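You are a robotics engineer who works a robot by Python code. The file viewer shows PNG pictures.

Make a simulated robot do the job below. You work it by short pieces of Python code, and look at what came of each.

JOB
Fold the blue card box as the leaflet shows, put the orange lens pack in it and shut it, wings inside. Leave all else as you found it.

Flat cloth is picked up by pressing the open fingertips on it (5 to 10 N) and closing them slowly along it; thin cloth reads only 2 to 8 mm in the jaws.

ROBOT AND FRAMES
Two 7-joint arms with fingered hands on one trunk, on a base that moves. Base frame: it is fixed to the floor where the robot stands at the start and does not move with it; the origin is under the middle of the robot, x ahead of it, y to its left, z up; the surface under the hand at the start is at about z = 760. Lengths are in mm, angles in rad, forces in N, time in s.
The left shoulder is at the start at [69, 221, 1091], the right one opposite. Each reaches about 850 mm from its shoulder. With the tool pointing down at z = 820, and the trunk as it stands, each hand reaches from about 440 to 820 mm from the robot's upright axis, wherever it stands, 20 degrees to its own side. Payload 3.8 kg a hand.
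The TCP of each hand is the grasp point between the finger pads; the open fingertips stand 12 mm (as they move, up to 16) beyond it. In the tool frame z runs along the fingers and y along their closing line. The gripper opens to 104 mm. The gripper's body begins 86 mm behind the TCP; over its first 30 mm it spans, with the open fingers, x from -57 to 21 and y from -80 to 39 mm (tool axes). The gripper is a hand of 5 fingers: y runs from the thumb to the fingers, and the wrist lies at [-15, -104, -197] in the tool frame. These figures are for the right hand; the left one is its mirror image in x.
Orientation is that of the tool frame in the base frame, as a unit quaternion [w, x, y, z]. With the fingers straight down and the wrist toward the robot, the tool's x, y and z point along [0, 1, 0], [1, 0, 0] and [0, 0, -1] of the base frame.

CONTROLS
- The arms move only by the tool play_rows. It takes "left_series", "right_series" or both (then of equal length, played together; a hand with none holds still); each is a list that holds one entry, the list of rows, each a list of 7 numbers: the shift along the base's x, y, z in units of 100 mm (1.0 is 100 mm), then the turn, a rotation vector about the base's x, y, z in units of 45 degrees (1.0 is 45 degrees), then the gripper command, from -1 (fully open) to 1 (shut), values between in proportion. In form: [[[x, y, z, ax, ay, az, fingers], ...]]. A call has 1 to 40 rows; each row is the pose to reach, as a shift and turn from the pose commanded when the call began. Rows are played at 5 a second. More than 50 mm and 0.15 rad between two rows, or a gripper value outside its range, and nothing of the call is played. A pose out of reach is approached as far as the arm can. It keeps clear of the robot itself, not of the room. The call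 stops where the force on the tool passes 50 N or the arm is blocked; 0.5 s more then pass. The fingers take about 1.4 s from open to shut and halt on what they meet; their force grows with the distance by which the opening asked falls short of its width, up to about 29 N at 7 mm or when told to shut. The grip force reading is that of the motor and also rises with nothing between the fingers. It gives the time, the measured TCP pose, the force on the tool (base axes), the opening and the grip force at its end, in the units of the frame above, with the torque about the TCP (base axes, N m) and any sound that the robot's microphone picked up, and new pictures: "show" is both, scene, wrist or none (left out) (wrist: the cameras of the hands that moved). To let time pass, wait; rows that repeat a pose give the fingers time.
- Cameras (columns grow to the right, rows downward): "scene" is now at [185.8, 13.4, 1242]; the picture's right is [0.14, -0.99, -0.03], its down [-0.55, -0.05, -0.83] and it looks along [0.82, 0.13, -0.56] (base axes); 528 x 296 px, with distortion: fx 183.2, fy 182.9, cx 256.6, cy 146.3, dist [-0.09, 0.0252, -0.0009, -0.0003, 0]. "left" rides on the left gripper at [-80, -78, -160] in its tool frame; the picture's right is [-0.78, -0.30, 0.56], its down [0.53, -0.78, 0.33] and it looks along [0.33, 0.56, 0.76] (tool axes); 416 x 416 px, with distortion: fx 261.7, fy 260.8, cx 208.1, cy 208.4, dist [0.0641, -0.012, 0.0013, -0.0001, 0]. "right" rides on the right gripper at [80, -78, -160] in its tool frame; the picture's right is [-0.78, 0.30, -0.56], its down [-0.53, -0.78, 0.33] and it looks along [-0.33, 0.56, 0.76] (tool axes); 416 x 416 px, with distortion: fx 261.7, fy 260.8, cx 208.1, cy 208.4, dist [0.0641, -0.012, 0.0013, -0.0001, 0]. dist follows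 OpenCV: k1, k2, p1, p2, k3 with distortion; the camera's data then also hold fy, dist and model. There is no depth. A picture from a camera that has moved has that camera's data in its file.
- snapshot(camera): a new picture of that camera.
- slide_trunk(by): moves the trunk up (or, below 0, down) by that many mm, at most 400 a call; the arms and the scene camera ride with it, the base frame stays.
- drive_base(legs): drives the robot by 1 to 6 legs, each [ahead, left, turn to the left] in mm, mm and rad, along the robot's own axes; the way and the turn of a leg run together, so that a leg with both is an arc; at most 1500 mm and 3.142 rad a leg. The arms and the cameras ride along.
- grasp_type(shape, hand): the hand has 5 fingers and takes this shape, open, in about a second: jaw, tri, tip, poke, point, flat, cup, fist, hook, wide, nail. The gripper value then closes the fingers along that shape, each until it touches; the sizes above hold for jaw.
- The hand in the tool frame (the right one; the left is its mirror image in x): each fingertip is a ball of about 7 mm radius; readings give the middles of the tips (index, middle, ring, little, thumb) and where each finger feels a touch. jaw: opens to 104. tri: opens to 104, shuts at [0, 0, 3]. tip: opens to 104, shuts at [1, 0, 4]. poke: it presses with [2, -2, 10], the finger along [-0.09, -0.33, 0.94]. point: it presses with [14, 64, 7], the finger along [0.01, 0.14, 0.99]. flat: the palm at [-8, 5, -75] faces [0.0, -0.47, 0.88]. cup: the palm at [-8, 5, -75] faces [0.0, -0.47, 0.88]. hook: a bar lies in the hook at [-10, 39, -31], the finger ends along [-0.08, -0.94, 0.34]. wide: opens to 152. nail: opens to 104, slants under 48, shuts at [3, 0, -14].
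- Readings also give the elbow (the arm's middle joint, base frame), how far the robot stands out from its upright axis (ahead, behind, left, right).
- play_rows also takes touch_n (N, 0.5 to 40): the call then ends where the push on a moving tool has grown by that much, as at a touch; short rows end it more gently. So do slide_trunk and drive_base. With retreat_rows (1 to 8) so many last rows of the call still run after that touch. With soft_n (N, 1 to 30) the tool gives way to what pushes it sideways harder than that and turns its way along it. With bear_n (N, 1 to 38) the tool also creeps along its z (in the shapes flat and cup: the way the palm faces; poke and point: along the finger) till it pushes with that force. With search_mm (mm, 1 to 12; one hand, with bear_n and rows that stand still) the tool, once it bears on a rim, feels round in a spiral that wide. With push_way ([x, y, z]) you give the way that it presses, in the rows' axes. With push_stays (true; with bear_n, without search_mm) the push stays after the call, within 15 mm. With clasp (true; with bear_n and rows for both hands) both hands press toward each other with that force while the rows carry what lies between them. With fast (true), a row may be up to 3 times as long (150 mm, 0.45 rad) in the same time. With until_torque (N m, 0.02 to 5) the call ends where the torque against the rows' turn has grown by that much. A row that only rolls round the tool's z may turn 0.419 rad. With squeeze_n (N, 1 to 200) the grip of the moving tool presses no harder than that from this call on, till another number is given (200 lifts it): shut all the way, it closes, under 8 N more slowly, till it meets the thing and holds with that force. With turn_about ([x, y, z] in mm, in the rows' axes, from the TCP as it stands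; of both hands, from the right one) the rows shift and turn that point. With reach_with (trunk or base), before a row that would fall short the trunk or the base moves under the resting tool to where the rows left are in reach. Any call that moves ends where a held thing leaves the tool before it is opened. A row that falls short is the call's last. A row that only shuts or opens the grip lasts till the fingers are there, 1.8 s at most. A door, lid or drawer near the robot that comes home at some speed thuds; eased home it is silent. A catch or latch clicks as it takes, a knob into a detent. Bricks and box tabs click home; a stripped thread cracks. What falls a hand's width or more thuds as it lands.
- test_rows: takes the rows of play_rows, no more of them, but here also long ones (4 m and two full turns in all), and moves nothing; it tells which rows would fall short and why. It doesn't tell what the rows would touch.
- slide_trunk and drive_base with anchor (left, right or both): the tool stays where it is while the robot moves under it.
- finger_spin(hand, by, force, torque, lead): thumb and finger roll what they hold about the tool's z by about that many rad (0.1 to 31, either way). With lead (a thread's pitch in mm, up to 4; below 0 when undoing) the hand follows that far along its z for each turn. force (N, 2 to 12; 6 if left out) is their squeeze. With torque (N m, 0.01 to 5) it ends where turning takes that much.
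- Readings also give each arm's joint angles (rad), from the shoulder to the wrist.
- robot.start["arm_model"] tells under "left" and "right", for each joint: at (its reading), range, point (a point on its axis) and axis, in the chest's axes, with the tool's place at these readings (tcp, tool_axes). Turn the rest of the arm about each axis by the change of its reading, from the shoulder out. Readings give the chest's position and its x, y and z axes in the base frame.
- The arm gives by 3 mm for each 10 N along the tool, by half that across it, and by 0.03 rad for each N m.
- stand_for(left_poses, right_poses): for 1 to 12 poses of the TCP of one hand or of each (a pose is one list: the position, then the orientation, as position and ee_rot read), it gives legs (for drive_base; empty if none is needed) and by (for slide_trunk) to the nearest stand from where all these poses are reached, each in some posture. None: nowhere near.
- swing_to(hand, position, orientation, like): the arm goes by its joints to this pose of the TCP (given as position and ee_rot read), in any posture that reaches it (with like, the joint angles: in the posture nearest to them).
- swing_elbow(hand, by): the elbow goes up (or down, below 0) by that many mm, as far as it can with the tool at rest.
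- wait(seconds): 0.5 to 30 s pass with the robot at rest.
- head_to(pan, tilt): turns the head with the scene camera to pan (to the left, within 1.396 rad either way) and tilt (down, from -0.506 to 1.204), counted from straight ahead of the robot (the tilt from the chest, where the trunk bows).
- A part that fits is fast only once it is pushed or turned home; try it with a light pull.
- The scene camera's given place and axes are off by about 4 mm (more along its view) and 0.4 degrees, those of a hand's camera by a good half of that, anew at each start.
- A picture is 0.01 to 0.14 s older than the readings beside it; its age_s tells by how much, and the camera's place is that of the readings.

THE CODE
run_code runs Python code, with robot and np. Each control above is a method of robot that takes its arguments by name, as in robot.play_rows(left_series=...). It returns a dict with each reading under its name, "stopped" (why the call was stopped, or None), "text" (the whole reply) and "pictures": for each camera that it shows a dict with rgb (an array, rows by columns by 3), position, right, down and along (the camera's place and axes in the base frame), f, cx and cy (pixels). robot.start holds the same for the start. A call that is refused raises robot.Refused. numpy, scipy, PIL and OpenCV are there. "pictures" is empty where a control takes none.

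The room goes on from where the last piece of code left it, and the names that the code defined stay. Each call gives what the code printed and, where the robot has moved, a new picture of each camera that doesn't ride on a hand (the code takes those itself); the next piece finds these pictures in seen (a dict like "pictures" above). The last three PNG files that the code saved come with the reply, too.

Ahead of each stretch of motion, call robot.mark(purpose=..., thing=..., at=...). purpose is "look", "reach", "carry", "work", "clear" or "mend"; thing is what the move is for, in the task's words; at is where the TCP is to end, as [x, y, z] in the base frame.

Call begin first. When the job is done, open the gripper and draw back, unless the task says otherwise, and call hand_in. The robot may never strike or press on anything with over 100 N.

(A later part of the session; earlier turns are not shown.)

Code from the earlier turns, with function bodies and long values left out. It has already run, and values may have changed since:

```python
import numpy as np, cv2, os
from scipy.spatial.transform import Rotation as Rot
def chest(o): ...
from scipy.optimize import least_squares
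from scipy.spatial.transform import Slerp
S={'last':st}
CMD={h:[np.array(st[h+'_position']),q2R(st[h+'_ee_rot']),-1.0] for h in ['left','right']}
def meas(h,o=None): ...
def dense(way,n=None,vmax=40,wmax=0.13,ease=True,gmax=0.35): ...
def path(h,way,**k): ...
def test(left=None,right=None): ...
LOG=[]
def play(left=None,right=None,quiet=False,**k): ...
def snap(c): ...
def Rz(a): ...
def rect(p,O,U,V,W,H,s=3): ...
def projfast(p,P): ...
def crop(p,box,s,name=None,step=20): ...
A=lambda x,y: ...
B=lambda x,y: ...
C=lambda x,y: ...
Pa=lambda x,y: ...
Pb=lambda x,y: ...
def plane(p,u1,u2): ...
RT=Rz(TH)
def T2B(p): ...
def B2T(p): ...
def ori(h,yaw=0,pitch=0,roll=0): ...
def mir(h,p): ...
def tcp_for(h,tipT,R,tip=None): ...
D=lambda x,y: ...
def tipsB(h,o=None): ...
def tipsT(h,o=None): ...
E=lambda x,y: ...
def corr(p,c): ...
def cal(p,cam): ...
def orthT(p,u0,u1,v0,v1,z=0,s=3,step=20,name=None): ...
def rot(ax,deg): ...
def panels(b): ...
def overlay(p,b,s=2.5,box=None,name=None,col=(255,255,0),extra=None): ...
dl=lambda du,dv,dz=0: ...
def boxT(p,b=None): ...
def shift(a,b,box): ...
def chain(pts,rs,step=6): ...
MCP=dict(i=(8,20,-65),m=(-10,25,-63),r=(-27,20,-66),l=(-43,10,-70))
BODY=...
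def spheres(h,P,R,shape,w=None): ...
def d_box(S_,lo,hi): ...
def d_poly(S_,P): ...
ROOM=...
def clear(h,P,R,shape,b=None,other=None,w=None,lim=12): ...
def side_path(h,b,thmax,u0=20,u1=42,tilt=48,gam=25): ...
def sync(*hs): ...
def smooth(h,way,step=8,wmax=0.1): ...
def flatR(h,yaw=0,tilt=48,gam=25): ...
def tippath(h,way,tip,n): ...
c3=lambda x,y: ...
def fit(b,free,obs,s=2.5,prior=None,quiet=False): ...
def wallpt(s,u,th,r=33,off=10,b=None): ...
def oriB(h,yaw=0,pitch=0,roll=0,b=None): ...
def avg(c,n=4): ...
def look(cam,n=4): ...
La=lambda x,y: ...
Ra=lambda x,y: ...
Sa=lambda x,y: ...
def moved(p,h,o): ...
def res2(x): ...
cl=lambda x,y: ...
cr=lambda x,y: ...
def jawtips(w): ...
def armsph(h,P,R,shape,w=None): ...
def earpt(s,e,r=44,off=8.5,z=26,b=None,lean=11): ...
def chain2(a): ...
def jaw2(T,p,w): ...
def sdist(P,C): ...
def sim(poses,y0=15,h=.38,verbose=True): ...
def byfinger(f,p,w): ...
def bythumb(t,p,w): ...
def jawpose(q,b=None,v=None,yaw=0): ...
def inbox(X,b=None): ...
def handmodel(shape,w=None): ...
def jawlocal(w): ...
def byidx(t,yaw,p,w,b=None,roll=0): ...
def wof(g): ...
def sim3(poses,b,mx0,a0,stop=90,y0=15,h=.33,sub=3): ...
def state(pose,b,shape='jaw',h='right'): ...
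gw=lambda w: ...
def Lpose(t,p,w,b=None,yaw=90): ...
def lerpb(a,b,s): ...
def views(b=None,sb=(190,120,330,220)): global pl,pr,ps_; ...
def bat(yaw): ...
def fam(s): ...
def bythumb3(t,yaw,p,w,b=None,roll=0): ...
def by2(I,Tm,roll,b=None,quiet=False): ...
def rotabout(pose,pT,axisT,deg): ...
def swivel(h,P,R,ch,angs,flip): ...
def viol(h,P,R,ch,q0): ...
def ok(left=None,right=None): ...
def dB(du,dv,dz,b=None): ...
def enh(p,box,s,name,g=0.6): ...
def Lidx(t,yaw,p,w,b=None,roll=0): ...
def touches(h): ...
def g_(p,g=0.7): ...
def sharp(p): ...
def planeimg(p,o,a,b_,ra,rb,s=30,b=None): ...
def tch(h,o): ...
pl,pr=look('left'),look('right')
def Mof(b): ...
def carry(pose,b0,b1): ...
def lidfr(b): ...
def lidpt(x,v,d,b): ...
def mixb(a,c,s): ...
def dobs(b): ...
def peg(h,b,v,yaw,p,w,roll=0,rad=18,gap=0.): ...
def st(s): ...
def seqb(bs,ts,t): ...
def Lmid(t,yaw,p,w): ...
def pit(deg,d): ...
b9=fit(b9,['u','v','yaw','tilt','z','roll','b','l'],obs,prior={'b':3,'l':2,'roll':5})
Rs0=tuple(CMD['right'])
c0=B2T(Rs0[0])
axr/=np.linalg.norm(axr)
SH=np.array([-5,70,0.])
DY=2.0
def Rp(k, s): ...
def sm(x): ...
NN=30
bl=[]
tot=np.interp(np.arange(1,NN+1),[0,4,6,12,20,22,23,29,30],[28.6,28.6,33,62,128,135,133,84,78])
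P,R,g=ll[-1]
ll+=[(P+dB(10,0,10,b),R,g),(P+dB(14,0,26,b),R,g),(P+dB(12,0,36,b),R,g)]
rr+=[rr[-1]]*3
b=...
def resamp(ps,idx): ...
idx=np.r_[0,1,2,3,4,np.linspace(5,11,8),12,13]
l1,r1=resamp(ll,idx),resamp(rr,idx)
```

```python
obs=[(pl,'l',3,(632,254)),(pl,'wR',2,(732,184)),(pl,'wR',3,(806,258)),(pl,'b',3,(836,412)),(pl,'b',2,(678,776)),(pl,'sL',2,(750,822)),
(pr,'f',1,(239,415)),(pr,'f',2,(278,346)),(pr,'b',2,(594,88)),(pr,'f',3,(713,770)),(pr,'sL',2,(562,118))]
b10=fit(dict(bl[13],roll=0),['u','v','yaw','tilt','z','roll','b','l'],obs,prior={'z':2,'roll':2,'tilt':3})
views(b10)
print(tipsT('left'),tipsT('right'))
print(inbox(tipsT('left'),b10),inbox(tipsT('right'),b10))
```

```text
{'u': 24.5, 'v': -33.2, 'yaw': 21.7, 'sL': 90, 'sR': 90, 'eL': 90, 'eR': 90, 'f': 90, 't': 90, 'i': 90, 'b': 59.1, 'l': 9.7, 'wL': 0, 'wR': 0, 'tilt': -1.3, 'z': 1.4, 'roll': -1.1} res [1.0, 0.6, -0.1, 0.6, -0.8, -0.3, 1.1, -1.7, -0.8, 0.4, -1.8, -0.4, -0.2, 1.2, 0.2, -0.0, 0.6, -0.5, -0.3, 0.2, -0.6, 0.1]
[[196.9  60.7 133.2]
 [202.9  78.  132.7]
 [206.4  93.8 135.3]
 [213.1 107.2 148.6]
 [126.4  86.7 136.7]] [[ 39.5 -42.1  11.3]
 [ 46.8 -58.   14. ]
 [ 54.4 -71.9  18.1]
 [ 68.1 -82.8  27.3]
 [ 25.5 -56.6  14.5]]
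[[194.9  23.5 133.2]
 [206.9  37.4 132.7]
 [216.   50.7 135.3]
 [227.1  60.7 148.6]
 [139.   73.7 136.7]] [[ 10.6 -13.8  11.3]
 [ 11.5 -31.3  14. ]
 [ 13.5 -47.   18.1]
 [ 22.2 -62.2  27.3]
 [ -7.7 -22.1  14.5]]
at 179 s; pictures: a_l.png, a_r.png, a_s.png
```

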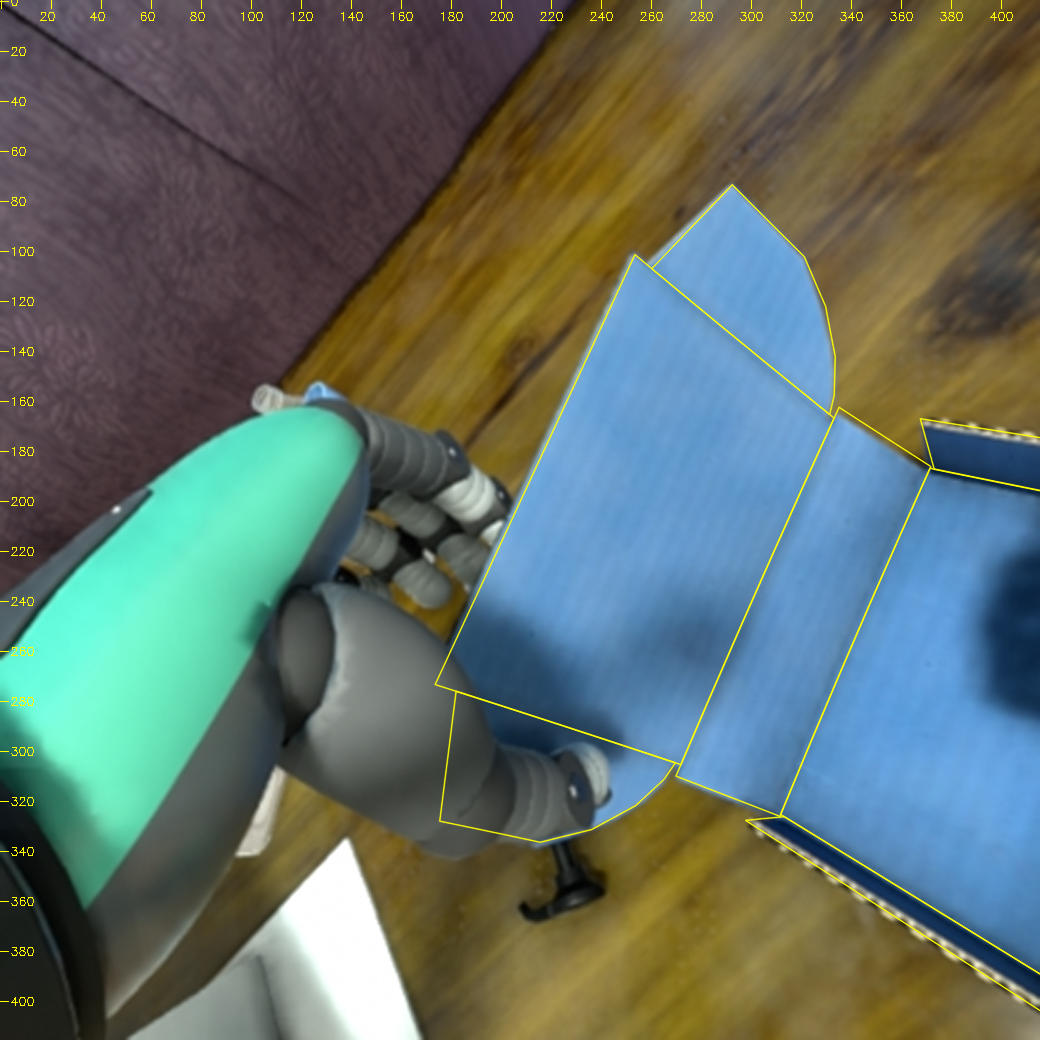

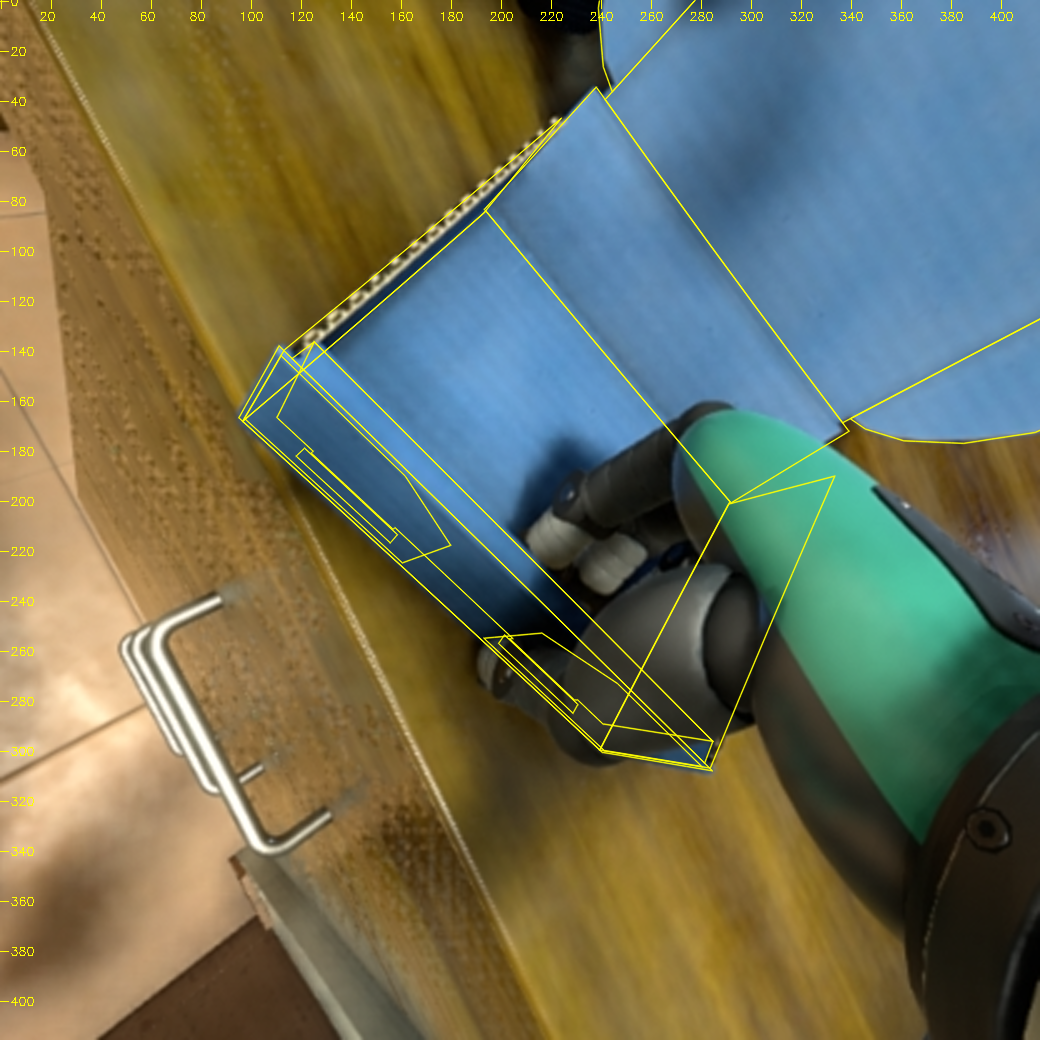

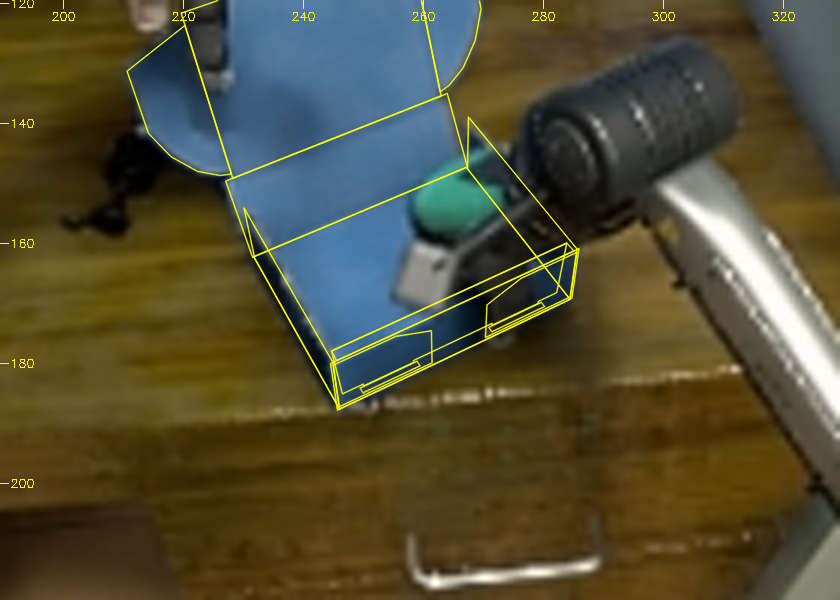

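```python
o=robot.wait(seconds=1.5); S['last']=o
print(o['text'][:1500])
print([k for k in o.keys()])
for q in LOG[-6:]:
    print(q['time'],q['left_force'] if 'left_force' in q else None,q.get('right_force'))
```

```text
time: 180.2
left_position: [558.9, 93.1, 897.9]
left_ee_rot: [-0.01, 0.763, 0.646, -0.008]
left_force: [0.5, 0.1, -0.4]
left_mean force: [0.27, 0.3, -0.17]
left_torque: [-0.03, 0.02, 0.06]
left_gripper_width: 59.3
left_grip_force: 0.1
left_shape: jaw
left_fingertips: [[-6.3, 36.4, 3.7], [12.0, 37.6, 4.1], [28.1, 36.6, 1.6], [42.8, 39.1, -11.8], [-0.3, -38.5, 2.1]]
left_touch: [[-10.7, 36.4, -8.8], -, -, -, -]
left_joint angles: [1.227, 0.602, -1.166, 1.609, 0.771, -1.25, 0.78]
left_elbow: [241.4, 365.4, 1066.4]
right_position: [444.6, -48.4, 775.6]
right_ee_rot: [-0.018, 0.433, 0.896, -0.093]
right_force: [0.4, -1.1, 4.3]
right_mean force: [0.12, -1.09, 3.6]
right_torque: [0.24, -0.08, -0.06]
right_gripper_width: 8.0
right_grip_force: 29.0
right_shape: jaw
right_fingertips: [[7.1, 9.6, 2.7], [-10.8, 7.8, 1.2], [-26.7, 5.4, -2.4], [-43.7, 9.4, -11.6], [1.9, -10.1, 2.7]]
right_touch: [[8.3, 7.5, 5.6], [-9.0, 3.9, 3.8], [-26.0, -1.2, -1.0], -, [-0.2, -5.4, 0.9]]
right_joint angles: [0.442, 0.159, -0.503, 1.726, -2.822, 1.463, 3.012]
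right_elbow: [121.0, -252.4, 899.5]
trunk travel left (down, up): [-245.0, 211.0]
robot x, y, heading: [-40.3, -1.2, 0.002]
stands out: [669.0, 355.0, 441.0, 319.0]
chest position: [-35.4, 0.1, 1172.6]
chest axes: [[0.993, 0.0, -0.1178], [0.0, 1.0, 0.0001], [0.1178, -0.0001, 0.993]]
head pan, tilt: [0.0, 0.721]
['stopped', 'text', 'time', 'left_position', 'left_ee_rot', 'left_force', 'left_mean force', 'left_torque', 'left_gripper_width', 'left_grip_force', 'left_shape', 'left_fingertips', 'left_touch', 'left_joint angles', 'left_elbow', 'right_position', 'right_ee_rot', 'right_force', 'right_mean force', 'right_torque', 'right_gripper_width', 'right_grip_force', 'right_shape', 'right_fingertips', 'right_touch', 'right_joint angles', 'right_elbow', 'trunk travel left (down, up)', 'robot x, y, heading', 'stands out', 'chest position', 'chest axes', 'head pan, tilt', 'pictures']
160.9 [0.2, 0.5, 0.1] [0.0, -2.1, 5.2]
163.4 [-4.8, 4.3, 35.5] [1.1, 0.3, 3.3]
166.3 [-2.7, 4.5, 35.6] [1.6, -3.7, 0.8]
171.4 [0.9, -0.1, -0.4] [0.0, -0.7, 0.2]
174.5 [0.1, 0.4, -0.8] [-0.2, 0.4, 0.2]
178.7 [1.0, 1.0, -0.2] [-0.3, -0.2, 3.0]
at 180 s; pictures: scene
```

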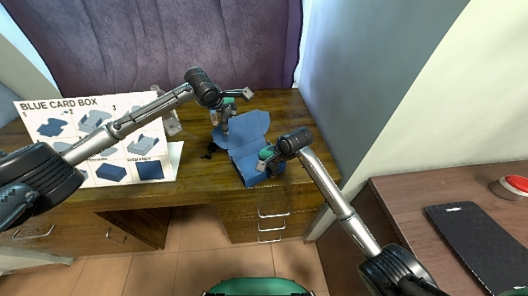

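```python
def inlid(X,b):
    o,A=lidfr(b); return ((np.array(X)-o)@A).round(1)
def fork(h,b,I,tv,td,roll,yaw=90):
    s=1 if h=='left' else -1; o,A=lidfr(b); It=o+A@[I[0],s*I[1],I[2]]
    def mk(x):
        R=oriB(h,yaw,x[0],roll,b=b); m=handmodel('jaw',x[1]); P=T2B(It)-R.apply(mir(h,m['i'][-1,:3])); return P,R,m
    def f(x):
        P,R,m=mk(x); t=(B2T(P+R.apply(mir(h,m['t'][-1,:3])))-o)@A; return [s*t[1]-tv,t[2]-td]
    x=least_squares(f,[0,70]).x; P,R,_=mk(x); return (P,R,gw(x[1])),x
ch=chest(S['last'])
for bb in (dict(b10,tilt=0,z=0,roll=0,b=48,l=18),dict(b10,tilt=0,z=0,roll=0,b=48,l=18,u=42,yaw=18),dict(b10,tilt=0,z=0,roll=0,b=48,l=18,u=42,yaw=10)):
    print({k:bb[k] for k in('u','v','yaw')},'obs',dobs(bb))
    for h in('left','right'):
        for tv,td in((124,10),(122,-20),(98,14),(83,27)):
            ps,x=fork(h,bb,(58,24,8.5),tv,td,-56)
            m,q=viol(h,ps[0],ps[1],ch,np.array(S['last'][h+'_joint angles']))
            wr=ps[0]+ps[1].apply(mir(h,np.array([-15,-104,-197.])))
            print(h,tv,td,x.round(0),'margin',m,q.round(1),'wrist',B2T(wr).round(0),round(np.linalg.norm(wr-[4,221*(1 if h=='left' else -1),1167])),clear(h,ps[0],ps[1],'jaw',None,w=x[1]))
```

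```text
{'u': 24.5, 'v': -33.2, 'yaw': 21.7} obs 44.5
left 124 10 [-0. 87.] margin 0.63 [ 1.2  0.8 -1.6  1.9  0.  -0.9  0.2] wrist [-25. 137. 227.] 413 
left 122 -20 [17. 89.] margin 0.71 [ 1.   0.9 -1.3  1.8 -0.1 -0.4  0.2] wrist [ -3. 205. 197.] 431 
left 98 14 [-4. 61.] margin 0.67 [ 1.3  0.7 -1.6  1.8  0.1 -1.   0.3] wrist [-22. 111. 232.] 422 
left 83 27 [-17.  49.] margin 0.75 [ 1.4  0.5 -1.7  1.7  0.2 -1.3  0.3] wrist [-17.  52. 244.] 446 
right 124 10 [-0. 87.] margin 0.54 [ 0.8  0.1 -0.4  1.1 -1.9  1.1  0.8] wrist [ 106. -191.  227.] 557 
right 122 -20 [17. 89.] margin 0.17 [ 1.3  0.1 -1.   0.2 -0.9  1.3  0.3] wrist [ 168. -225.  197.] 628 
right 98 14 [-4. 61.] margin 0.66 [ 0.8  0.3 -0.6  1.2 -1.8  1.   1. ] wrist [  90. -170.  232.] 541 
right 83 27 [-17.  49.] margin 0.63 [ 0.7  0.3 -0.6  1.4 -2.2  0.9  1.4] wrist [  52. -124.  244.] 504 
{'u': 42, 'v': -33.2, 'yaw': 18} obs 42.2
left 124 10 [-0. 87.] margin 0.73 [ 1.2  0.8 -1.5  1.8  0.1 -0.7  0.2] wrist [  4. 140. 227.] 436 
left 122 -20 [17. 89.] margin 0.84 [ 1.1  0.9 -1.4  1.7 -0.  -0.2  0.1] wrist [ 30. 206. 197.] 460 
left 98 14 [-4. 61.] margin 0.76 [ 1.3  0.7 -1.6  1.8  0.1 -0.8  0.2] wrist [  5. 114. 232.] 444 
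left 83 27 [-17.  49.] margin 0.85 [ 1.4  0.5 -1.6  1.7  0.2 -1.1  0.2] wrist [  6.  54. 244.] 463 
right 124 10 [-0. 87.] margin 0.53 [ 0.8  0.1 -0.3  1.1 -1.9  1.1  0.9] wrist [ 113. -196.  227.] 564 
right 122 -20 [17. 89.] margin 0.17 [ 1.3  0.1 -1.   0.2 -0.9  1.3  0.3] wrist [ 173. -233.  197.] 633 
right 98 14 [-4. 61.] margin 0.64 [ 0.8  0.2 -0.5  1.2 -1.8  0.9  1. ] wrist [  99. -174.  232.] 549 
right 83 27 [-17.  49.] margin 0.6 [ 0.8  0.2 -0.6  1.4 -2.3  0.8  1.4] wrist [  64. -125.  244.] 515 
{'u': 42, 'v': -33.2, 'yaw': 10} obs 54.7
left 124 10 [-0. 87.] margin 0.82 [ 1.3  0.7 -1.6  1.7  0.2 -0.6  0.1] wrist [ 28. 144. 227.] 457 
left 122 -20 [17. 89.] margin 0.99 [ 1.2  0.8 -1.6  1.5  0.1 -0.   0.1] wrist [ 64. 205. 197.] 489 
left 98 14 [-4. 61.] margin 0.84 [ 1.3  0.7 -1.6  1.7  0.2 -0.7  0.1] wrist [ 26. 118. 232.] 460 
left 83 27 [-17.  49.] margin 0.9 [ 1.4  0.5 -1.6  1.6  0.2 -1.   0.1] wrist [ 18.  58. 244.] 472 
right 124 10 [-0. 87.] margin 0.67 [ 0.8  0.3 -0.5  1.2 -1.9  0.9  1. ] wrist [  90. -204.  227.] 543 
right 122 -20 [17. 89.] margin 0.59 [ 1.1  0.2 -0.6  0.6 -1.3  1.1  0.5] wrist [ 144. -250.  197.] 608 wrist-wall:5.9
right 98 14 [-4. 61.] margin 0.57 [ 0.7  0.2 -0.4  1.3 -2.1  1.   1.1] wrist [  79. -181.  232.] 530 
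right 83 27 [-17.  49.] margin 0.46 [ 0.8  0.3 -0.7  1.5 -2.4  0.8  1.7] wrist [  51. -127.  244.] 502
at 180 s; pictures: none, as the robot has not moved
```

```python
BX=dict(b10,tilt=0,z=0,roll=0)
keys=[dict(BX,b=59.1,l=9.7),dict(BX,b=72,l=14,u=BX['u']+6),dict(BX,b=84,l=22,u=BX['u']+12),dict(BX,b=89,l=38,u=BX['u']+12),dict(BX,b=75,l=27,u=BX['u']+12),dict(BX,b=56,l=16,u=BX['u']+12),dict(BX,b=46,l=12,u=BX['u']+12)]
tot=np.array([k['b']+k['l'] for k in keys]); ts=np.r_[0,np.cumsum(np.abs(np.diff(tot)))]
tt=np.r_[np.cumsum(np.array([.5,.9,1,1,1,1,.8,.4]))/6.6*ts[3], ts[3]+np.cumsum(np.array([.5,1,1.2,1.2,1.2,1,.9]))/7.0*(ts[-1]-ts[3])]
ll=[];rr=[];bl=[]
R0p=CMD['right']
for j,t in enumerate(tt):
    bb=seqb(keys,ts,t); ps,be=peg('left',bb,23.5,37.3,0,60,rad=21)
    ll.append(ps); bl.append(bb); k=(bb['u']-BX['u'])/12
    rr.append((R0p[0]+dl(12*k,0,0.8*k),R0p[1],1.))
    oth=armsph('right',rr[-1][0],rr[-1][1],'jaw',8)
    print(j,round(bb['b']),round(bb['l']),be,inbox(B2T(ps[0]),bb),round(np.linalg.norm(ps[0]-(ll[-2][0] if j else CMD['left'][0]))),clear('left',ps[0],ps[1],'jaw',bb,oth,w=60),'|',clear('right',rr[-1][0],rr[-1][1],'jaw',{**bb},None,w=8,lim=12))
print(inbox(B2T(CMD['left'][0]),BX),(ll[0][1]*CMD['left'][1].inv()).magnitude())
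ok(ll,rr)
```

```text
0 62 11 32.0 [158.2  50.4 136.2] 11 i-l:0.1 | i-i:-2.2 t-eR:-1.7 t-f:-1.7 t-t:-0.7 m-i:1.1 i-base:2.3 m-base:3.2
1 68 13 26.0 [139.3  50.4 142. ] 17 i-l:0.8 | i-i:-2.2 t-eR:-1.7 t-f:-1.7 t-t:-0.6 m-i:1.1 i-base:2.5 m-base:3.4
2 74 16 26.0 [120.4  50.4 146.2] 17 i-l:1.2 | i-i:-2.2 t-eR:-1.7 t-f:-1.7 t-t:-0.6 m-i:1.1 i-base:2.7 m-base:3.5
3 80 19 26.0 [101.9  50.4 147.7] 16 i-l:1.2 | i-i:-2.2 t-eR:-1.7 t-f:-1.7 t-t:-0.6 m-i:1.1 i-base:2.9 m-base:3.7
4 84 23 26.0 [ 83.9  50.4 146.5] 16 i-l:1.2 | i-i:-2.2 t-eR:-1.7 t-f:-1.7 t-t:-0.5 m-i:1.1 i-base:3.0 m-base:3.9
5 86 30 26.0 [ 68.7  50.4 142.8] 16 i-l:1.2 | i-i:-2.2 t-eR:-1.7 t-f:-1.7 t-t:-0.5 m-i:1.1 i-base:3.0 m-base:3.9
6 88 35 26.0 [ 57.   50.4 138.3] 12 i-l:1.2 cam-other_wrist:19.5 | i-i:-2.2 t-eR:-1.7 t-f:-1.7 t-t:-0.5 m-i:1.1 i-base:3.0 m-base:3.9
7 89 38 26.0 [ 51.4  50.4 135.6] 6 i-l:1.2 cam-other_wrist:17.1 | i-i:-2.2 t-eR:-1.7 t-f:-1.7 t-t:-0.5 m-i:1.1 i-base:3.0 m-base:3.9
8 86 36 26.0 [ 60.7  50.4 139.3] 10 i-l:1.2 cam-other_wrist:20.6 | i-i:-2.2 t-eR:-1.7 t-f:-1.7 t-t:-0.5 m-i:1.1 i-base:3.0 m-base:3.9
9 81 31 26.0 [ 80.2  50.4 144.3] 20 i-l:1.2 | i-i:-2.2 t-eR:-1.7 t-f:-1.7 t-t:-0.5 m-i:1.1 i-base:3.0 m-base:3.9
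10 74 26 26.0 [104.4  50.4 146.3] 24 i-l:1.2 | i-i:-2.2 t-eR:-1.7 t-f:-1.7 t-t:-0.5 m-i:1.1 i-base:3.0 m-base:3.9
11 66 22 26.0 [129.4  50.4 143.6] 25 i-l:1.2 | i-i:-2.2 t-eR:-1.7 t-f:-1.7 t-t:-0.5 m-i:1.1 i-base:3.0 m-base:3.9
12 59 18 29.0 [154.6  50.4 136.4] 26 i-l:0.3 | i-i:-2.2 t-eR:-1.7 t-f:-1.7 t-t:-0.5 m-i:1.1 i-base:3.0 m-base:3.9
13 52 15 39.5 [177.6  50.4 127.3] 25 i-l:0.5 | i-i:-2.2 t-eR:-1.7 t-f:-1.7 t-t:-0.5 m-i:1.1 i-base:3.0 m-base:3.9
14 46 12 47.0 [196.4  50.4 115.6] 22 i-l:0.0 | i-i:-2.2 t-eR:-1.7 t-f:-1.7 t-t:-0.5 m-i:1.1 i-base:3.0 m-base:3.9
[169.9  52.  136.2] 0.025580930122394756
every row is in reach
at 180 s; pictures: scene
```

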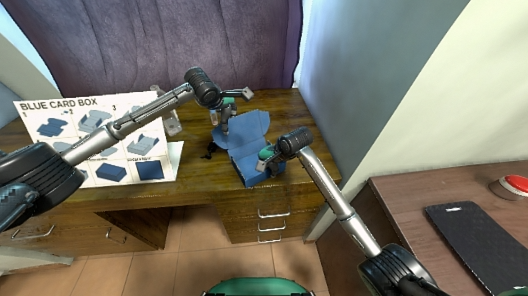

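```python
robot.mark(purpose='work',thing='lid of the blue card box',at=ll[12][0].round().tolist())
o=play(ll[:13],rr[:13])
views(bl[12])
```

```text
t 183.3 stopped None {}
  left [558.0, 87.6, 897.9] [0.002, 0.763, 0.646, -0.002] F [-0.1, -0.9, -0.3] T [0.0, 0.0, 0.02] w 59.1 g 0.1 elb [239.0, 364.6, 1062.8]
  right [455.7, -46.6, 775.7] [-0.018, 0.431, 0.897, -0.091] F [-0.9, -0.1, 0.9] T [0.17, -0.02, 0.06] w 7.1 g 28.6 elb [128.5, -247.7, 902.2]
   > right_touch: [[8.5, 7.0, 5.3], [-10.2, 3.4, 2.7], [-26.9, 0.4, -1.1], -, [-0.5, -5.0, 1.4]]
   > left joints allow a turn about the tool's z of: [1.92, -1.92]
   > right joints allow a turn about the tool's z of: [0.0, -1.745]
at 183 s; pictures: scene, a_l.png, a_r.png, a_s.png
```

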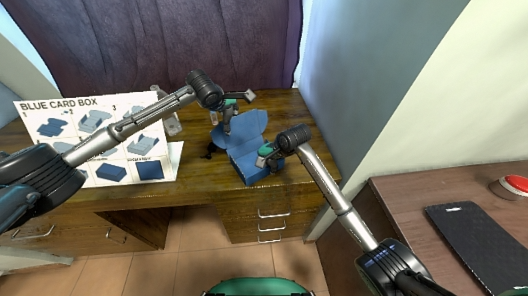

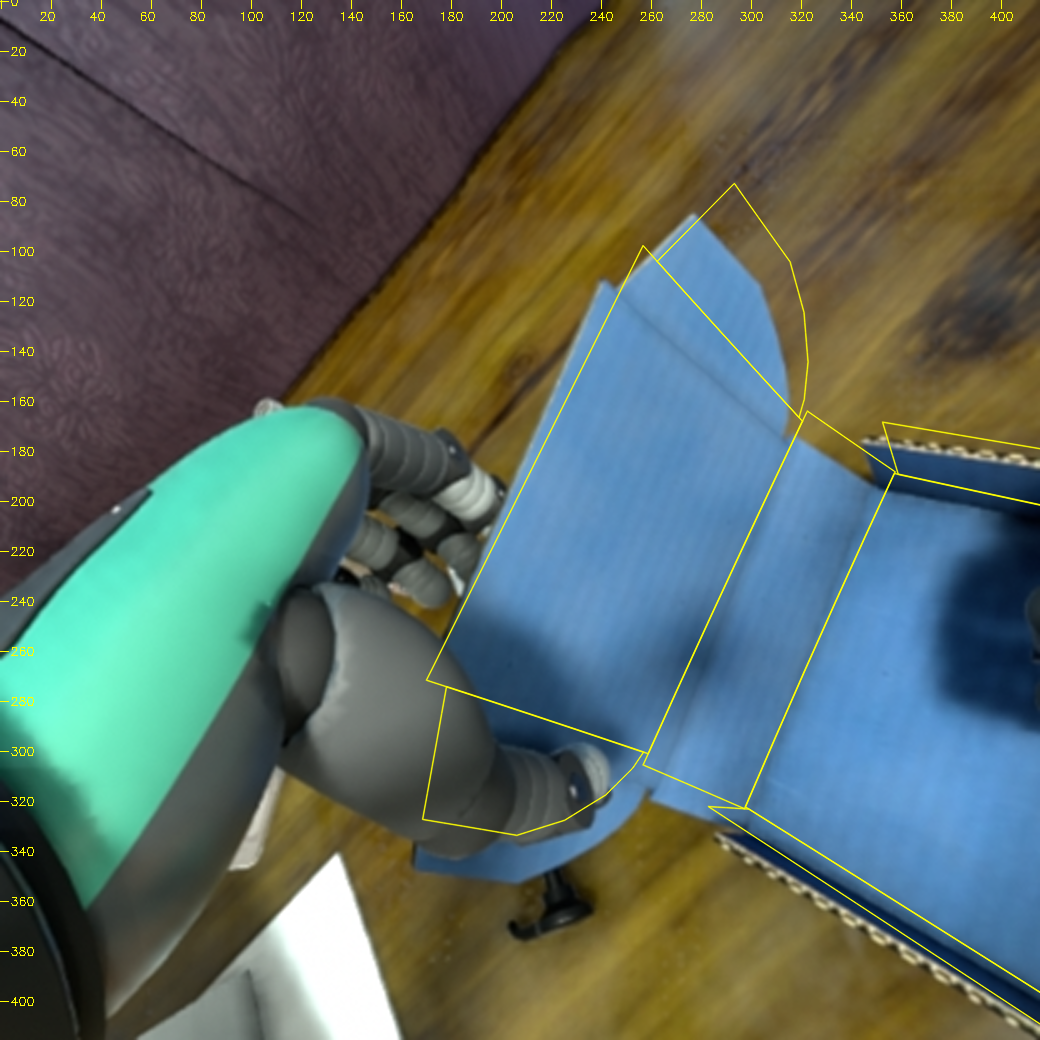

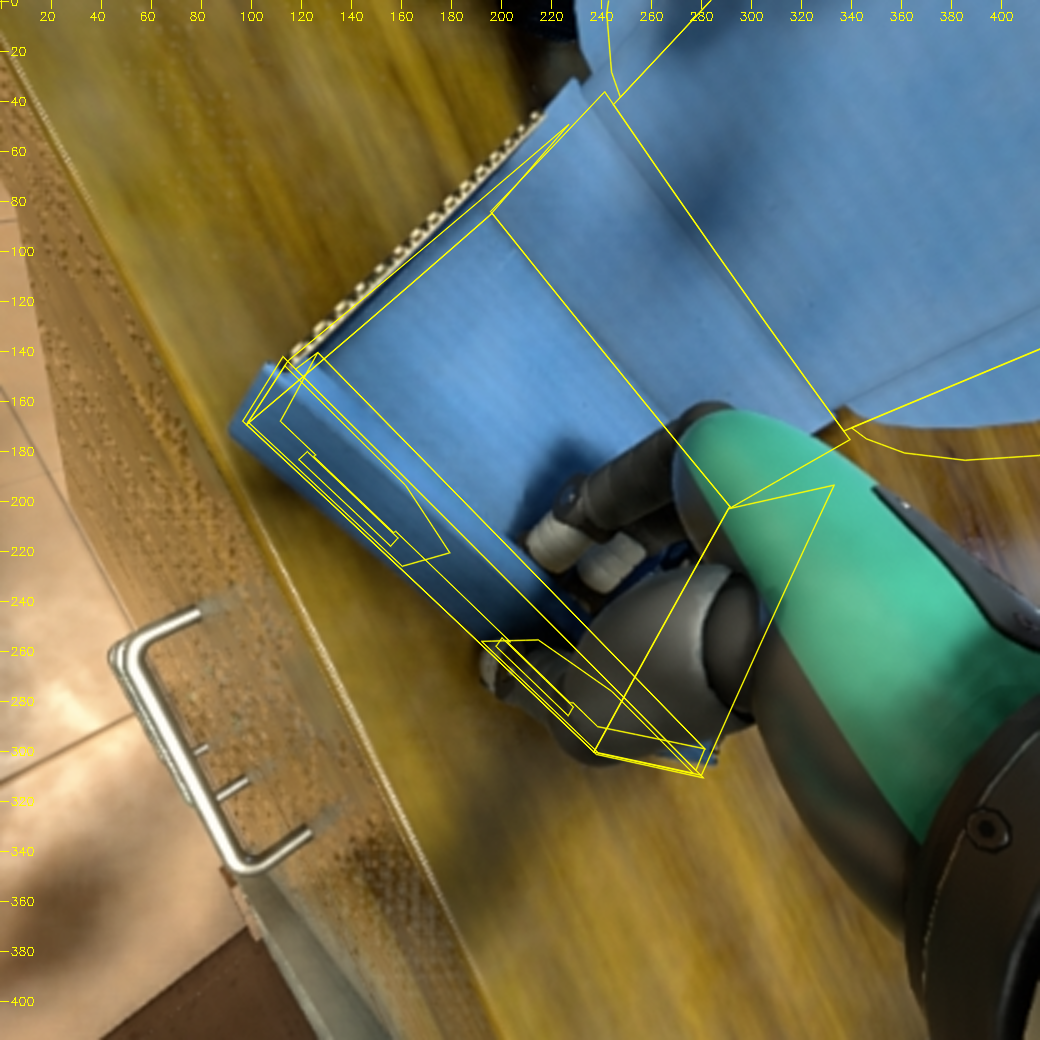

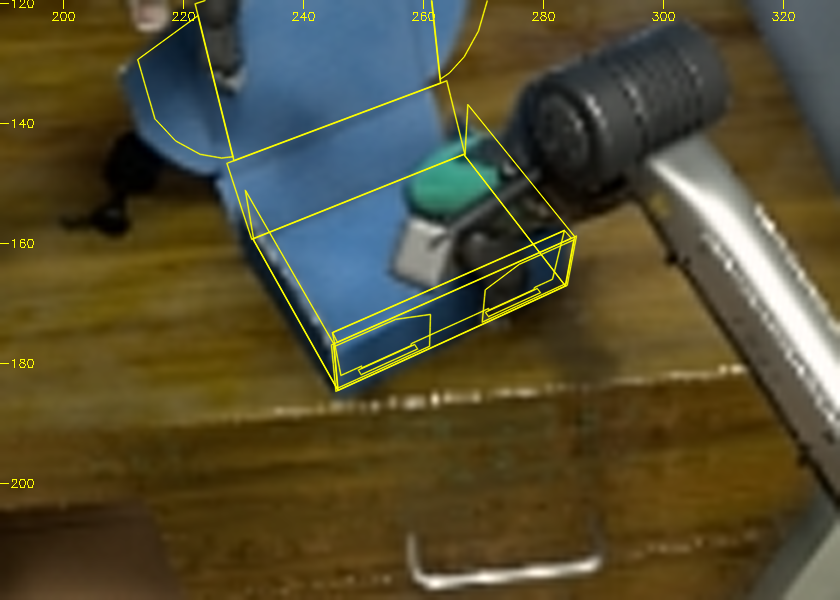

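```python
obs=[(pl,'l',3,(602,281)),(pl,'wR',2,(695,213)),(pl,'wR',3,(760,284)),(pl,'b',2,(647,799)),(pl,'sL',2,(714,836)),(pl,'wL',2,(413,868)),(pl,'wL',3,(515,884)),(pl,'sR',2,(861,440)),
(pr,'f',1,(228,430)),(pr,'f',2,(266,362)),(pr,'b',2,(575,78)),(pr,'f',3,(718,762)),(pr,'sL',2,(541,114))]
b11=fit(dict(bl[12],roll=0),['u','v','yaw','tilt','z','roll','b','l'],obs,prior={'z':2,'roll':2,'tilt':3})
views(b11)
print(inlid(tipsT('left'),b11))
m=spheres('left',*meas('left'),'jaw',59.1); print({k:round(d_poly(m[k],panels(b11)['l']),1) for k in 'imrt'})
```

```text
{'u': 35.7, 'v': -33.0, 'yaw': 24.8, 'sL': np.float64(90.0), 'sR': np.float64(90.0), 'eL': np.float64(90.0), 'eR': np.float64(90.0), 'f': np.float64(90.0), 't': np.float64(90.0), 'i': np.float64(90.0), 'b': 62.9, 'l': 11.1, 'wL': np.float64(0.0), 'wR': np.float64(0.0), 'tilt': -1.0, 'z': 2.2, 'roll': -1.1} res [0.5, -0.0, -0.8, 0.3, -0.2, -0.1, 1.1, 0.1, -1.0, -0.1, 1.6, -0.1, 1.6, -1.8, -0.2, -0.9, 0.2, 0.3, -0.5, -0.1, -0.1, -1.2, -0.6, 0.3, 0.1, -1.6]
[[ 93.2  10.3  -8. ]
 [ 96.7  23.5 -20.2]
 [102.1  36.3 -28.7]
 [118.3  45.7 -35.7]
 [ 80.1  63.5  43.6]]
{'i': np.float64(-2.3), 'm': np.float64(8.4), 'r': np.float64(18.1), 't': np.float64(33.4)}
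at 183 s; pictures: a_l.png, a_r.png, a_s.png
```

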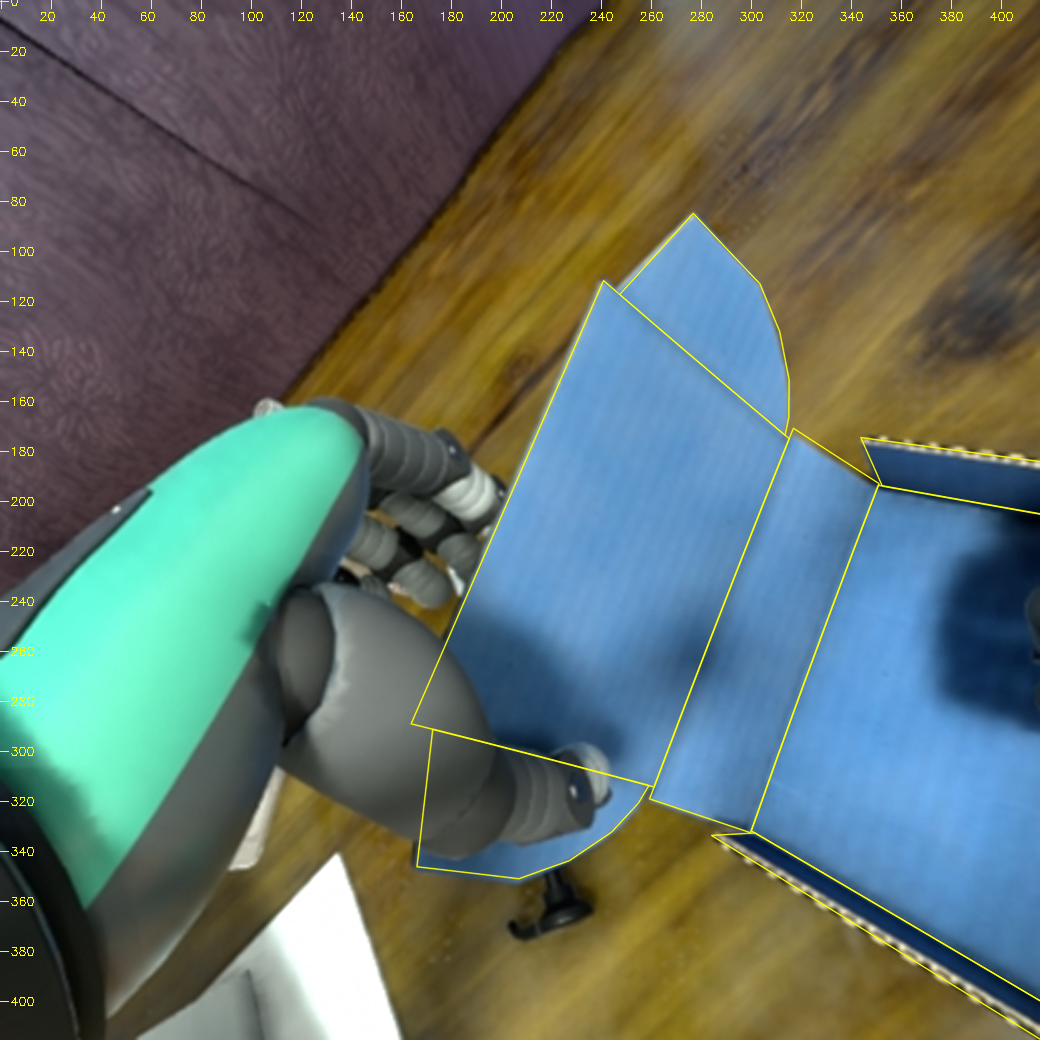

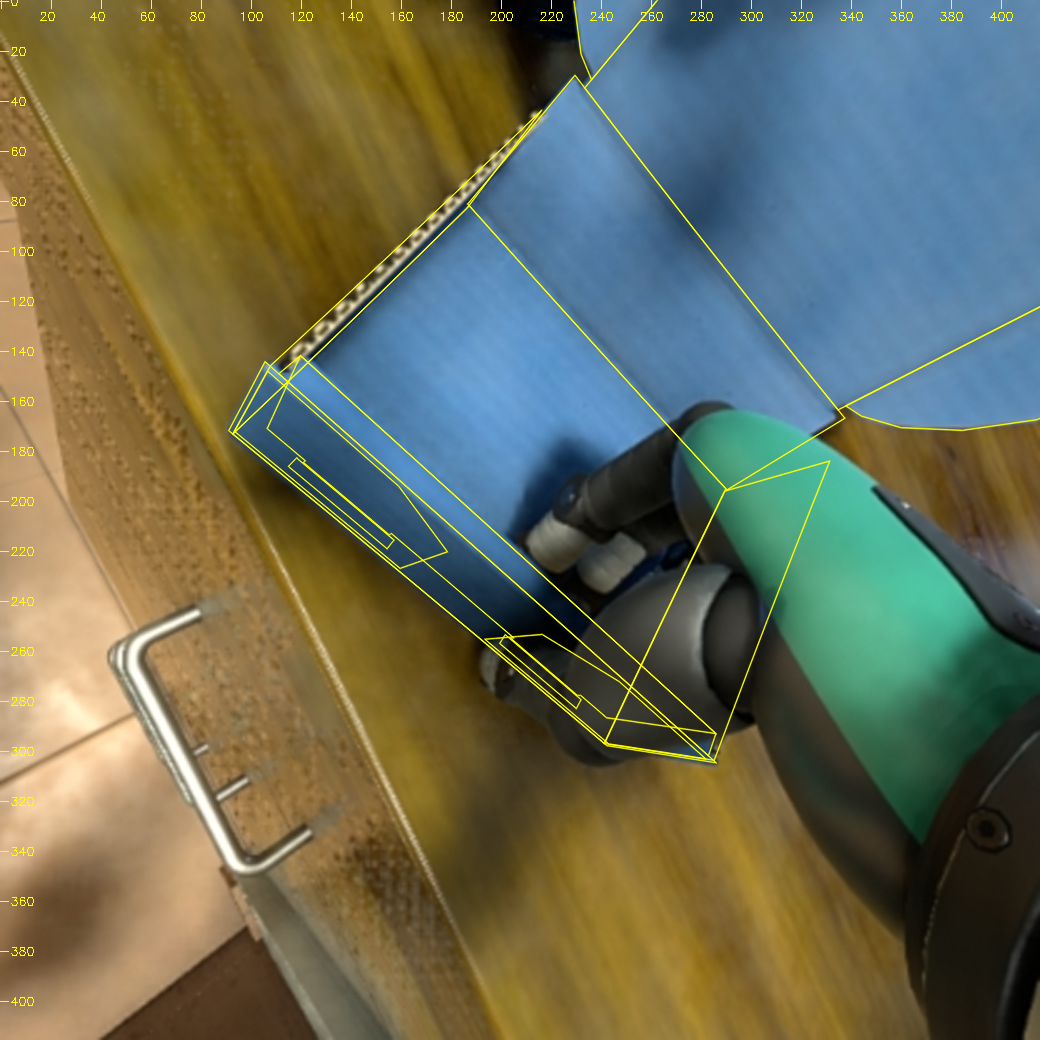

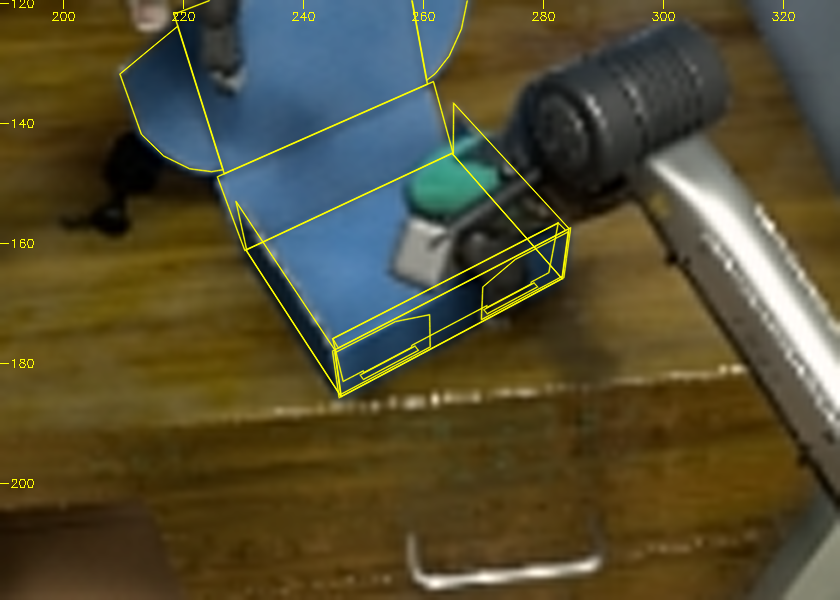

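```python
BX=dict(b11,tilt=0,z=0,roll=0)
def forkp(h,b,xI,vT,pitch,w,dF=8.5,tilt=6):
    """hand square to the lid; thumb tip at lid v=vT, index tip at lid x=xI, d=dF"""
    s=1 if h=='left' else -1; o,A=lidfr(b); th=b['b']+b['l']+b.get('tilt',0)
    R=oriB(h,90,pitch,-(th+tilt),b=b); m=handmodel('jaw',w)
    I=A.T@RT.inv().apply(R.apply(mir(h,m['i'][-1,:3]))); Tt=A.T@RT.inv().apply(R.apply(mir(h,m['t'][-1,:3])))
    p=np.array([xI-I[0],s*vT-Tt[1],dF-I[2]]); return (T2B(o+A@p),R,gw(w))
def wingneed(h,ps,b):
    k='wL' if h=='left' else 'wR'; sp=spheres(h,ps[0],ps[1],'jaw',wof(ps[2]))
    return [(a,round(d_poly(sp['t'],panels(dict(b,**{k:a}))[k]),1)) for a in range(0,100,1)]
bb=dict(BX,b=52,l=10)
for tl in(6,0,-6):
  ps=forkp('left',bb,56,120,20,55,tilt=tl); m=handmodel('jaw',55)
  print(tl,[inlid(B2T(ps[0]+ps[1].apply(mir('left',m[k][-1,:3]))),bb).tolist() for k in 'imrlt'])
print(ROOM); print(MCP, BODY.keys())
```

```text
6 [[56.0, 55.5, 8.5], [72.9, 55.5, 10.3], [88.5, 56.7, 15.2], [103.1, 61.3, 29.5], [64.2, 120.0, -12.4]]
0 [[56.0, 55.5, 8.5], [73.0, 55.5, 8.5], [89.0, 56.7, 11.8], [105.0, 61.3, 24.5], [62.0, 120.0, -13.1]]
-6 [[56.0, 55.5, 8.5], [72.9, 55.5, 6.7], [89.2, 56.7, 8.3], [106.4, 61.3, 19.3], [59.7, 120.0, -13.6]]
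{'table': ((-3, -300, -700), (650, 1200, 0)), 'wall': ((-25, -2000, -700), (700, -300, 1500)), 'cab': ((-460, -2000, -700), (-25, -365, 40)), 'pump': ((125, 135, 0), (385, 215, 40))}
{'i': (8, 20, -65), 'm': (-10, 25, -63), 'r': (-27, 20, -66), 'l': (-43, 10, -70)} dict_keys(['palm', 'wrist', 'cam'])
at 183 s; pictures: none, as the robot has not moved
```

```python
from scipy.optimize import brentq
def forkseq(h,b,xI=56,amax=88,press=0.):
    k='wL' if h=='left' else 'wR'; out=[]
    for a,pit,w,itf in((0,20,55,1.5),(8,14.5,54,1.5),(17,9,53,1.5),(27,3.5,52,1.2),(38,-2,50,.8),(50,-5,48,0),(62,-6,47,0),(74,-6,46,0),(82,-6,45,0),(amax,-6,45,0)):
        Pw=panels(dict(b,**{k:a}))[k]
        def g(vT):
            ps=forkp(h,b,xI,vT,pit,w,dF=8.5-press,tilt=0); return d_poly(spheres(h,ps[0],ps[1],'jaw',w)['t'],Pw)-.5+itf
        vT=135.
        while g(vT)>0: vT-=.25
        out.append((forkp(h,b,xI,vT,pit,w,dF=8.5-press,tilt=0),a,vT,pit,w))
    return out
bb=dict(BX,b=52,l=10)
FS={h:forkseq(h,bb) for h in('left','right')}
ch=chest(S['last'])
for dx in(70,):
  ch2=(ch[0]+[dx,0,0],ch[1])
  for h in('left','right'):
    q=np.array(S['last'][h+'_joint angles'])
    for j,(ps,a,vT,pit,w) in enumerate([(forkp(h,bb,56,124,20,55,tilt=0),0,124,20,55)]+FS[h]):
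        m,q=viol(h,ps[0],ps[1],ch2,q); o_=FS['right' if h=='left' else 'left'][max(j-1,0)][0]; oh='right' if h=='left' else 'left'
        wr=ps[0]+ps[1].apply(mir(h,np.array([-15,-104,-197.])))
        print(h,a,vT,inlid(B2T(ps[0]+ps[1].apply(mir(h,handmodel('jaw',w)['t'][-1,:3]))),bb),inlid(B2T(ps[0]+ps[1].apply(mir(h,handmodel('jaw',w)['i'][-1,:3]))),bb),m,q.round(1),B2T(wr).round(0),clear(h,ps[0],ps[1],'jaw',dict(bb,wL=a,wR=a),spheres(oh,o_[0],o_[1],'jaw',w),w=w,lim=15))
```

```text
left 0 124 [ 62.  124.  -13.1] [56.  59.5  8.5] 0.43 [ 0.8  1.1 -1.4  2.1 -0.6 -0.5  0.6] [-20. 226. 182.] i-l:0.5 m-l:0.5 r-l:3.8 t-wL:6.7 i-wL:7.4 m-wL:7.4
left 0 115.75 [ 62.  115.8 -13.1] [56.  51.3  8.5] 0.44 [ 0.9  1.1 -1.4  2.1 -0.6 -0.5  0.6] [-17. 218. 182.] t-wL:-1.1 i-l:0.5 m-l:0.5 r-l:3.8
left 8 116.75 [ 62.  116.8  -6.6] [56.  51.4  8.5] 0.4 [ 0.9  1.1 -1.4  2.1 -0.5 -0.7  0.4] [-25. 198. 190.] t-wL:-1.1 i-l:0.5 m-l:0.5 r-l:3.9
left 17 116.5 [ 6.200e+01  1.165e+02 -1.000e-01] [56.  51.   8.5] 0.38 [ 0.9  1.  -1.4  2.1 -0.4 -0.8  0.4] [-32. 176. 198.] t-wL:-1.1 i-l:0.5 m-l:0.5 r-l:4.0
left 27 115.0 [ 62.  115.    6.3] [56.  50.   8.5] 0.38 [ 0.9  0.9 -1.4  2.1 -0.3 -1.   0.3] [-36. 153. 205.] t-wL:-0.9 i-l:0.5 m-l:0.5 r-l:4.0
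left 38 112.5 [ 62.  112.5  12.4] [56.  49.6  8.5] 0.39 [ 0.9  0.9 -1.4  2.1 -0.3 -1.1  0.2] [-38. 129. 212.] t-wL:-0.5 i-l:0.5 m-l:0.5 r-l:4.0
left 50 108.75 [ 62.  108.7  15.6] [56.  48.1  8.5] 0.4 [ 1.   0.8 -1.4  2.1 -0.2 -1.2  0.2] [-37. 114. 215.] t-wL:0.3 i-l:0.5 m-l:0.5 r-l:4.0
left 62 103.0 [ 62.  103.   16.5] [56.  43.5  8.5] 0.42 [ 1.   0.8 -1.4  2.1 -0.2 -1.2  0.2] [-35. 106. 215.] t-wL:0.3 i-l:0.5 m-l:0.5 r-l:4.0
left 74 95.5 [62.  95.5 16.4] [56.  37.   8.5] 0.44 [ 1.   0.8 -1.4  2.1 -0.2 -1.2  0.2] [-32.  99. 215.] t-wL:0.3 i-l:0.5 m-l:0.5 r-l:4.0 l-other_l:26.6 r-other_r:28.3 i-other_i:28.7
left 82 90.25 [62.  90.2 16.3] [56.  32.8  8.5] 0.45 [ 1.   0.7 -1.4  2.1 -0.2 -1.2  0.2] [-30.  95. 215.] t-wL:0.3 i-l:0.5 m-l:0.5 r-l:4.0 l-other_l:17.6 r-other_r:19.3 i-other_i:19.8
left 88 86.5 [62.  86.5 16.3] [56.  29.   8.5] 0.46 [ 1.   0.7 -1.4  2.  -0.2 -1.2  0.2] [-29.  92. 215.] t-wL:0.4 i-l:0.5 m-l:0.5 r-l:4.0 l-other_l:10.1 r-other_r:11.8 i-other_i:12.3
right 0 124 [  62.  -124.   -13.1] [ 56.  -59.5   8.5] 0.62 [ 1.   0.2 -0.5  0.8 -1.3  1.4  0.4] [ 196. -243.  182.] i-l:0.5 m-l:0.5 r-l:3.8 t-wR:6.7 i-wR:7.4 m-wR:7.4 wrist-wall:9.9
right 0 115.75 [  62.  -115.7  -13.1] [ 56.  -51.3   8.5] 0.63 [ 0.9  0.2 -0.5  0.8 -1.3  1.4  0.4] [ 193. -236.  182.] t-wR:-1.1 i-l:0.5 m-l:0.5 r-l:3.8
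right 8 116.75 [  62.  -116.7   -6.6] [ 56.  -51.4   8.5] 0.69 [ 0.8  0.3 -0.5  1.  -1.3  1.2  0.5] [ 172. -229.  190.] t-wR:-1.1 i-l:0.5 m-l:0.5 r-l:3.9
right 17 116.5 [ 6.200e+01 -1.165e+02 -1.000e-01] [ 56.  -51.    8.5] 0.73 [ 0.8  0.3 -0.6  1.2 -1.4  1.1  0.6] [ 151. -220.  198.] t-wR:-1.1 i-l:0.5 m-l:0.5 r-l:4.0
right 27 115.0 [  62.  -115.     6.3] [ 56.  -50.    8.5] 0.78 [ 0.7  0.4 -0.6  1.3 -1.5  1.   0.7] [ 131. -208.  205.] t-wR:-0.9 i-l:0.5 m-l:0.5 r-l:4.0
right 38 112.5 [  62.  -112.5   12.4] [ 56.  -49.6   8.5] 0.81 [ 0.7  0.4 -0.6  1.5 -1.6  0.9  0.9] [ 111. -194.  212.] t-wR:-0.5 i-l:0.5 m-l:0.5 r-l:4.0
right 50 108.75 [  62.  -108.7   15.6] [ 56.  -48.1   8.5] 0.82 [ 0.6  0.4 -0.6  1.5 -1.7  0.8  1. ] [ 101. -184.  215.] t-wR:0.3 i-l:0.5 m-l:0.5 r-l:4.0
right 62 103.0 [  62.  -103.    16.5] [ 56.  -43.5   8.5] 0.82 [ 0.6  0.4 -0.6  1.5 -1.8  0.8  1. ] [  95. -177.  215.] t-wR:0.3 i-l:0.5 m-l:0.5 r-l:4.0
right 74 95.5 [ 62.  -95.5  16.4] [ 56.  -37.    8.5] 0.82 [ 0.6  0.4 -0.6  1.6 -1.8  0.8  1. ] [  93. -171.  215.] t-wR:0.3 i-l:0.5 m-l:0.5 r-l:4.0 l-other_l:26.6 r-other_r:28.3 i-other_i:28.7
right 82 90.25 [ 62.  -90.2  16.3] [ 56.  -32.8   8.5] 0.82 [ 0.6  0.4 -0.6  1.6 -1.8  0.8  1. ] [  91. -166.  215.] t-wR:0.3 i-l:0.5 m-l:0.5 r-l:4.0 l-other_l:17.6 r-other_r:19.3 i-other_i:19.8
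right 88 86.5 [ 62.  -86.5  16.3] [ 56.  -29.    8.5] 0.81 [ 0.6  0.4 -0.6  1.6 -1.8  0.8  1. ] [  89. -163.  215.] t-wR:0.4 i-l:0.5 m-l:0.5 r-l:4.0 l-other_l:10.1 r-other_r:11.8 i-other_i:12.3
at 183 s; pictures: none, as the robot has not moved
```

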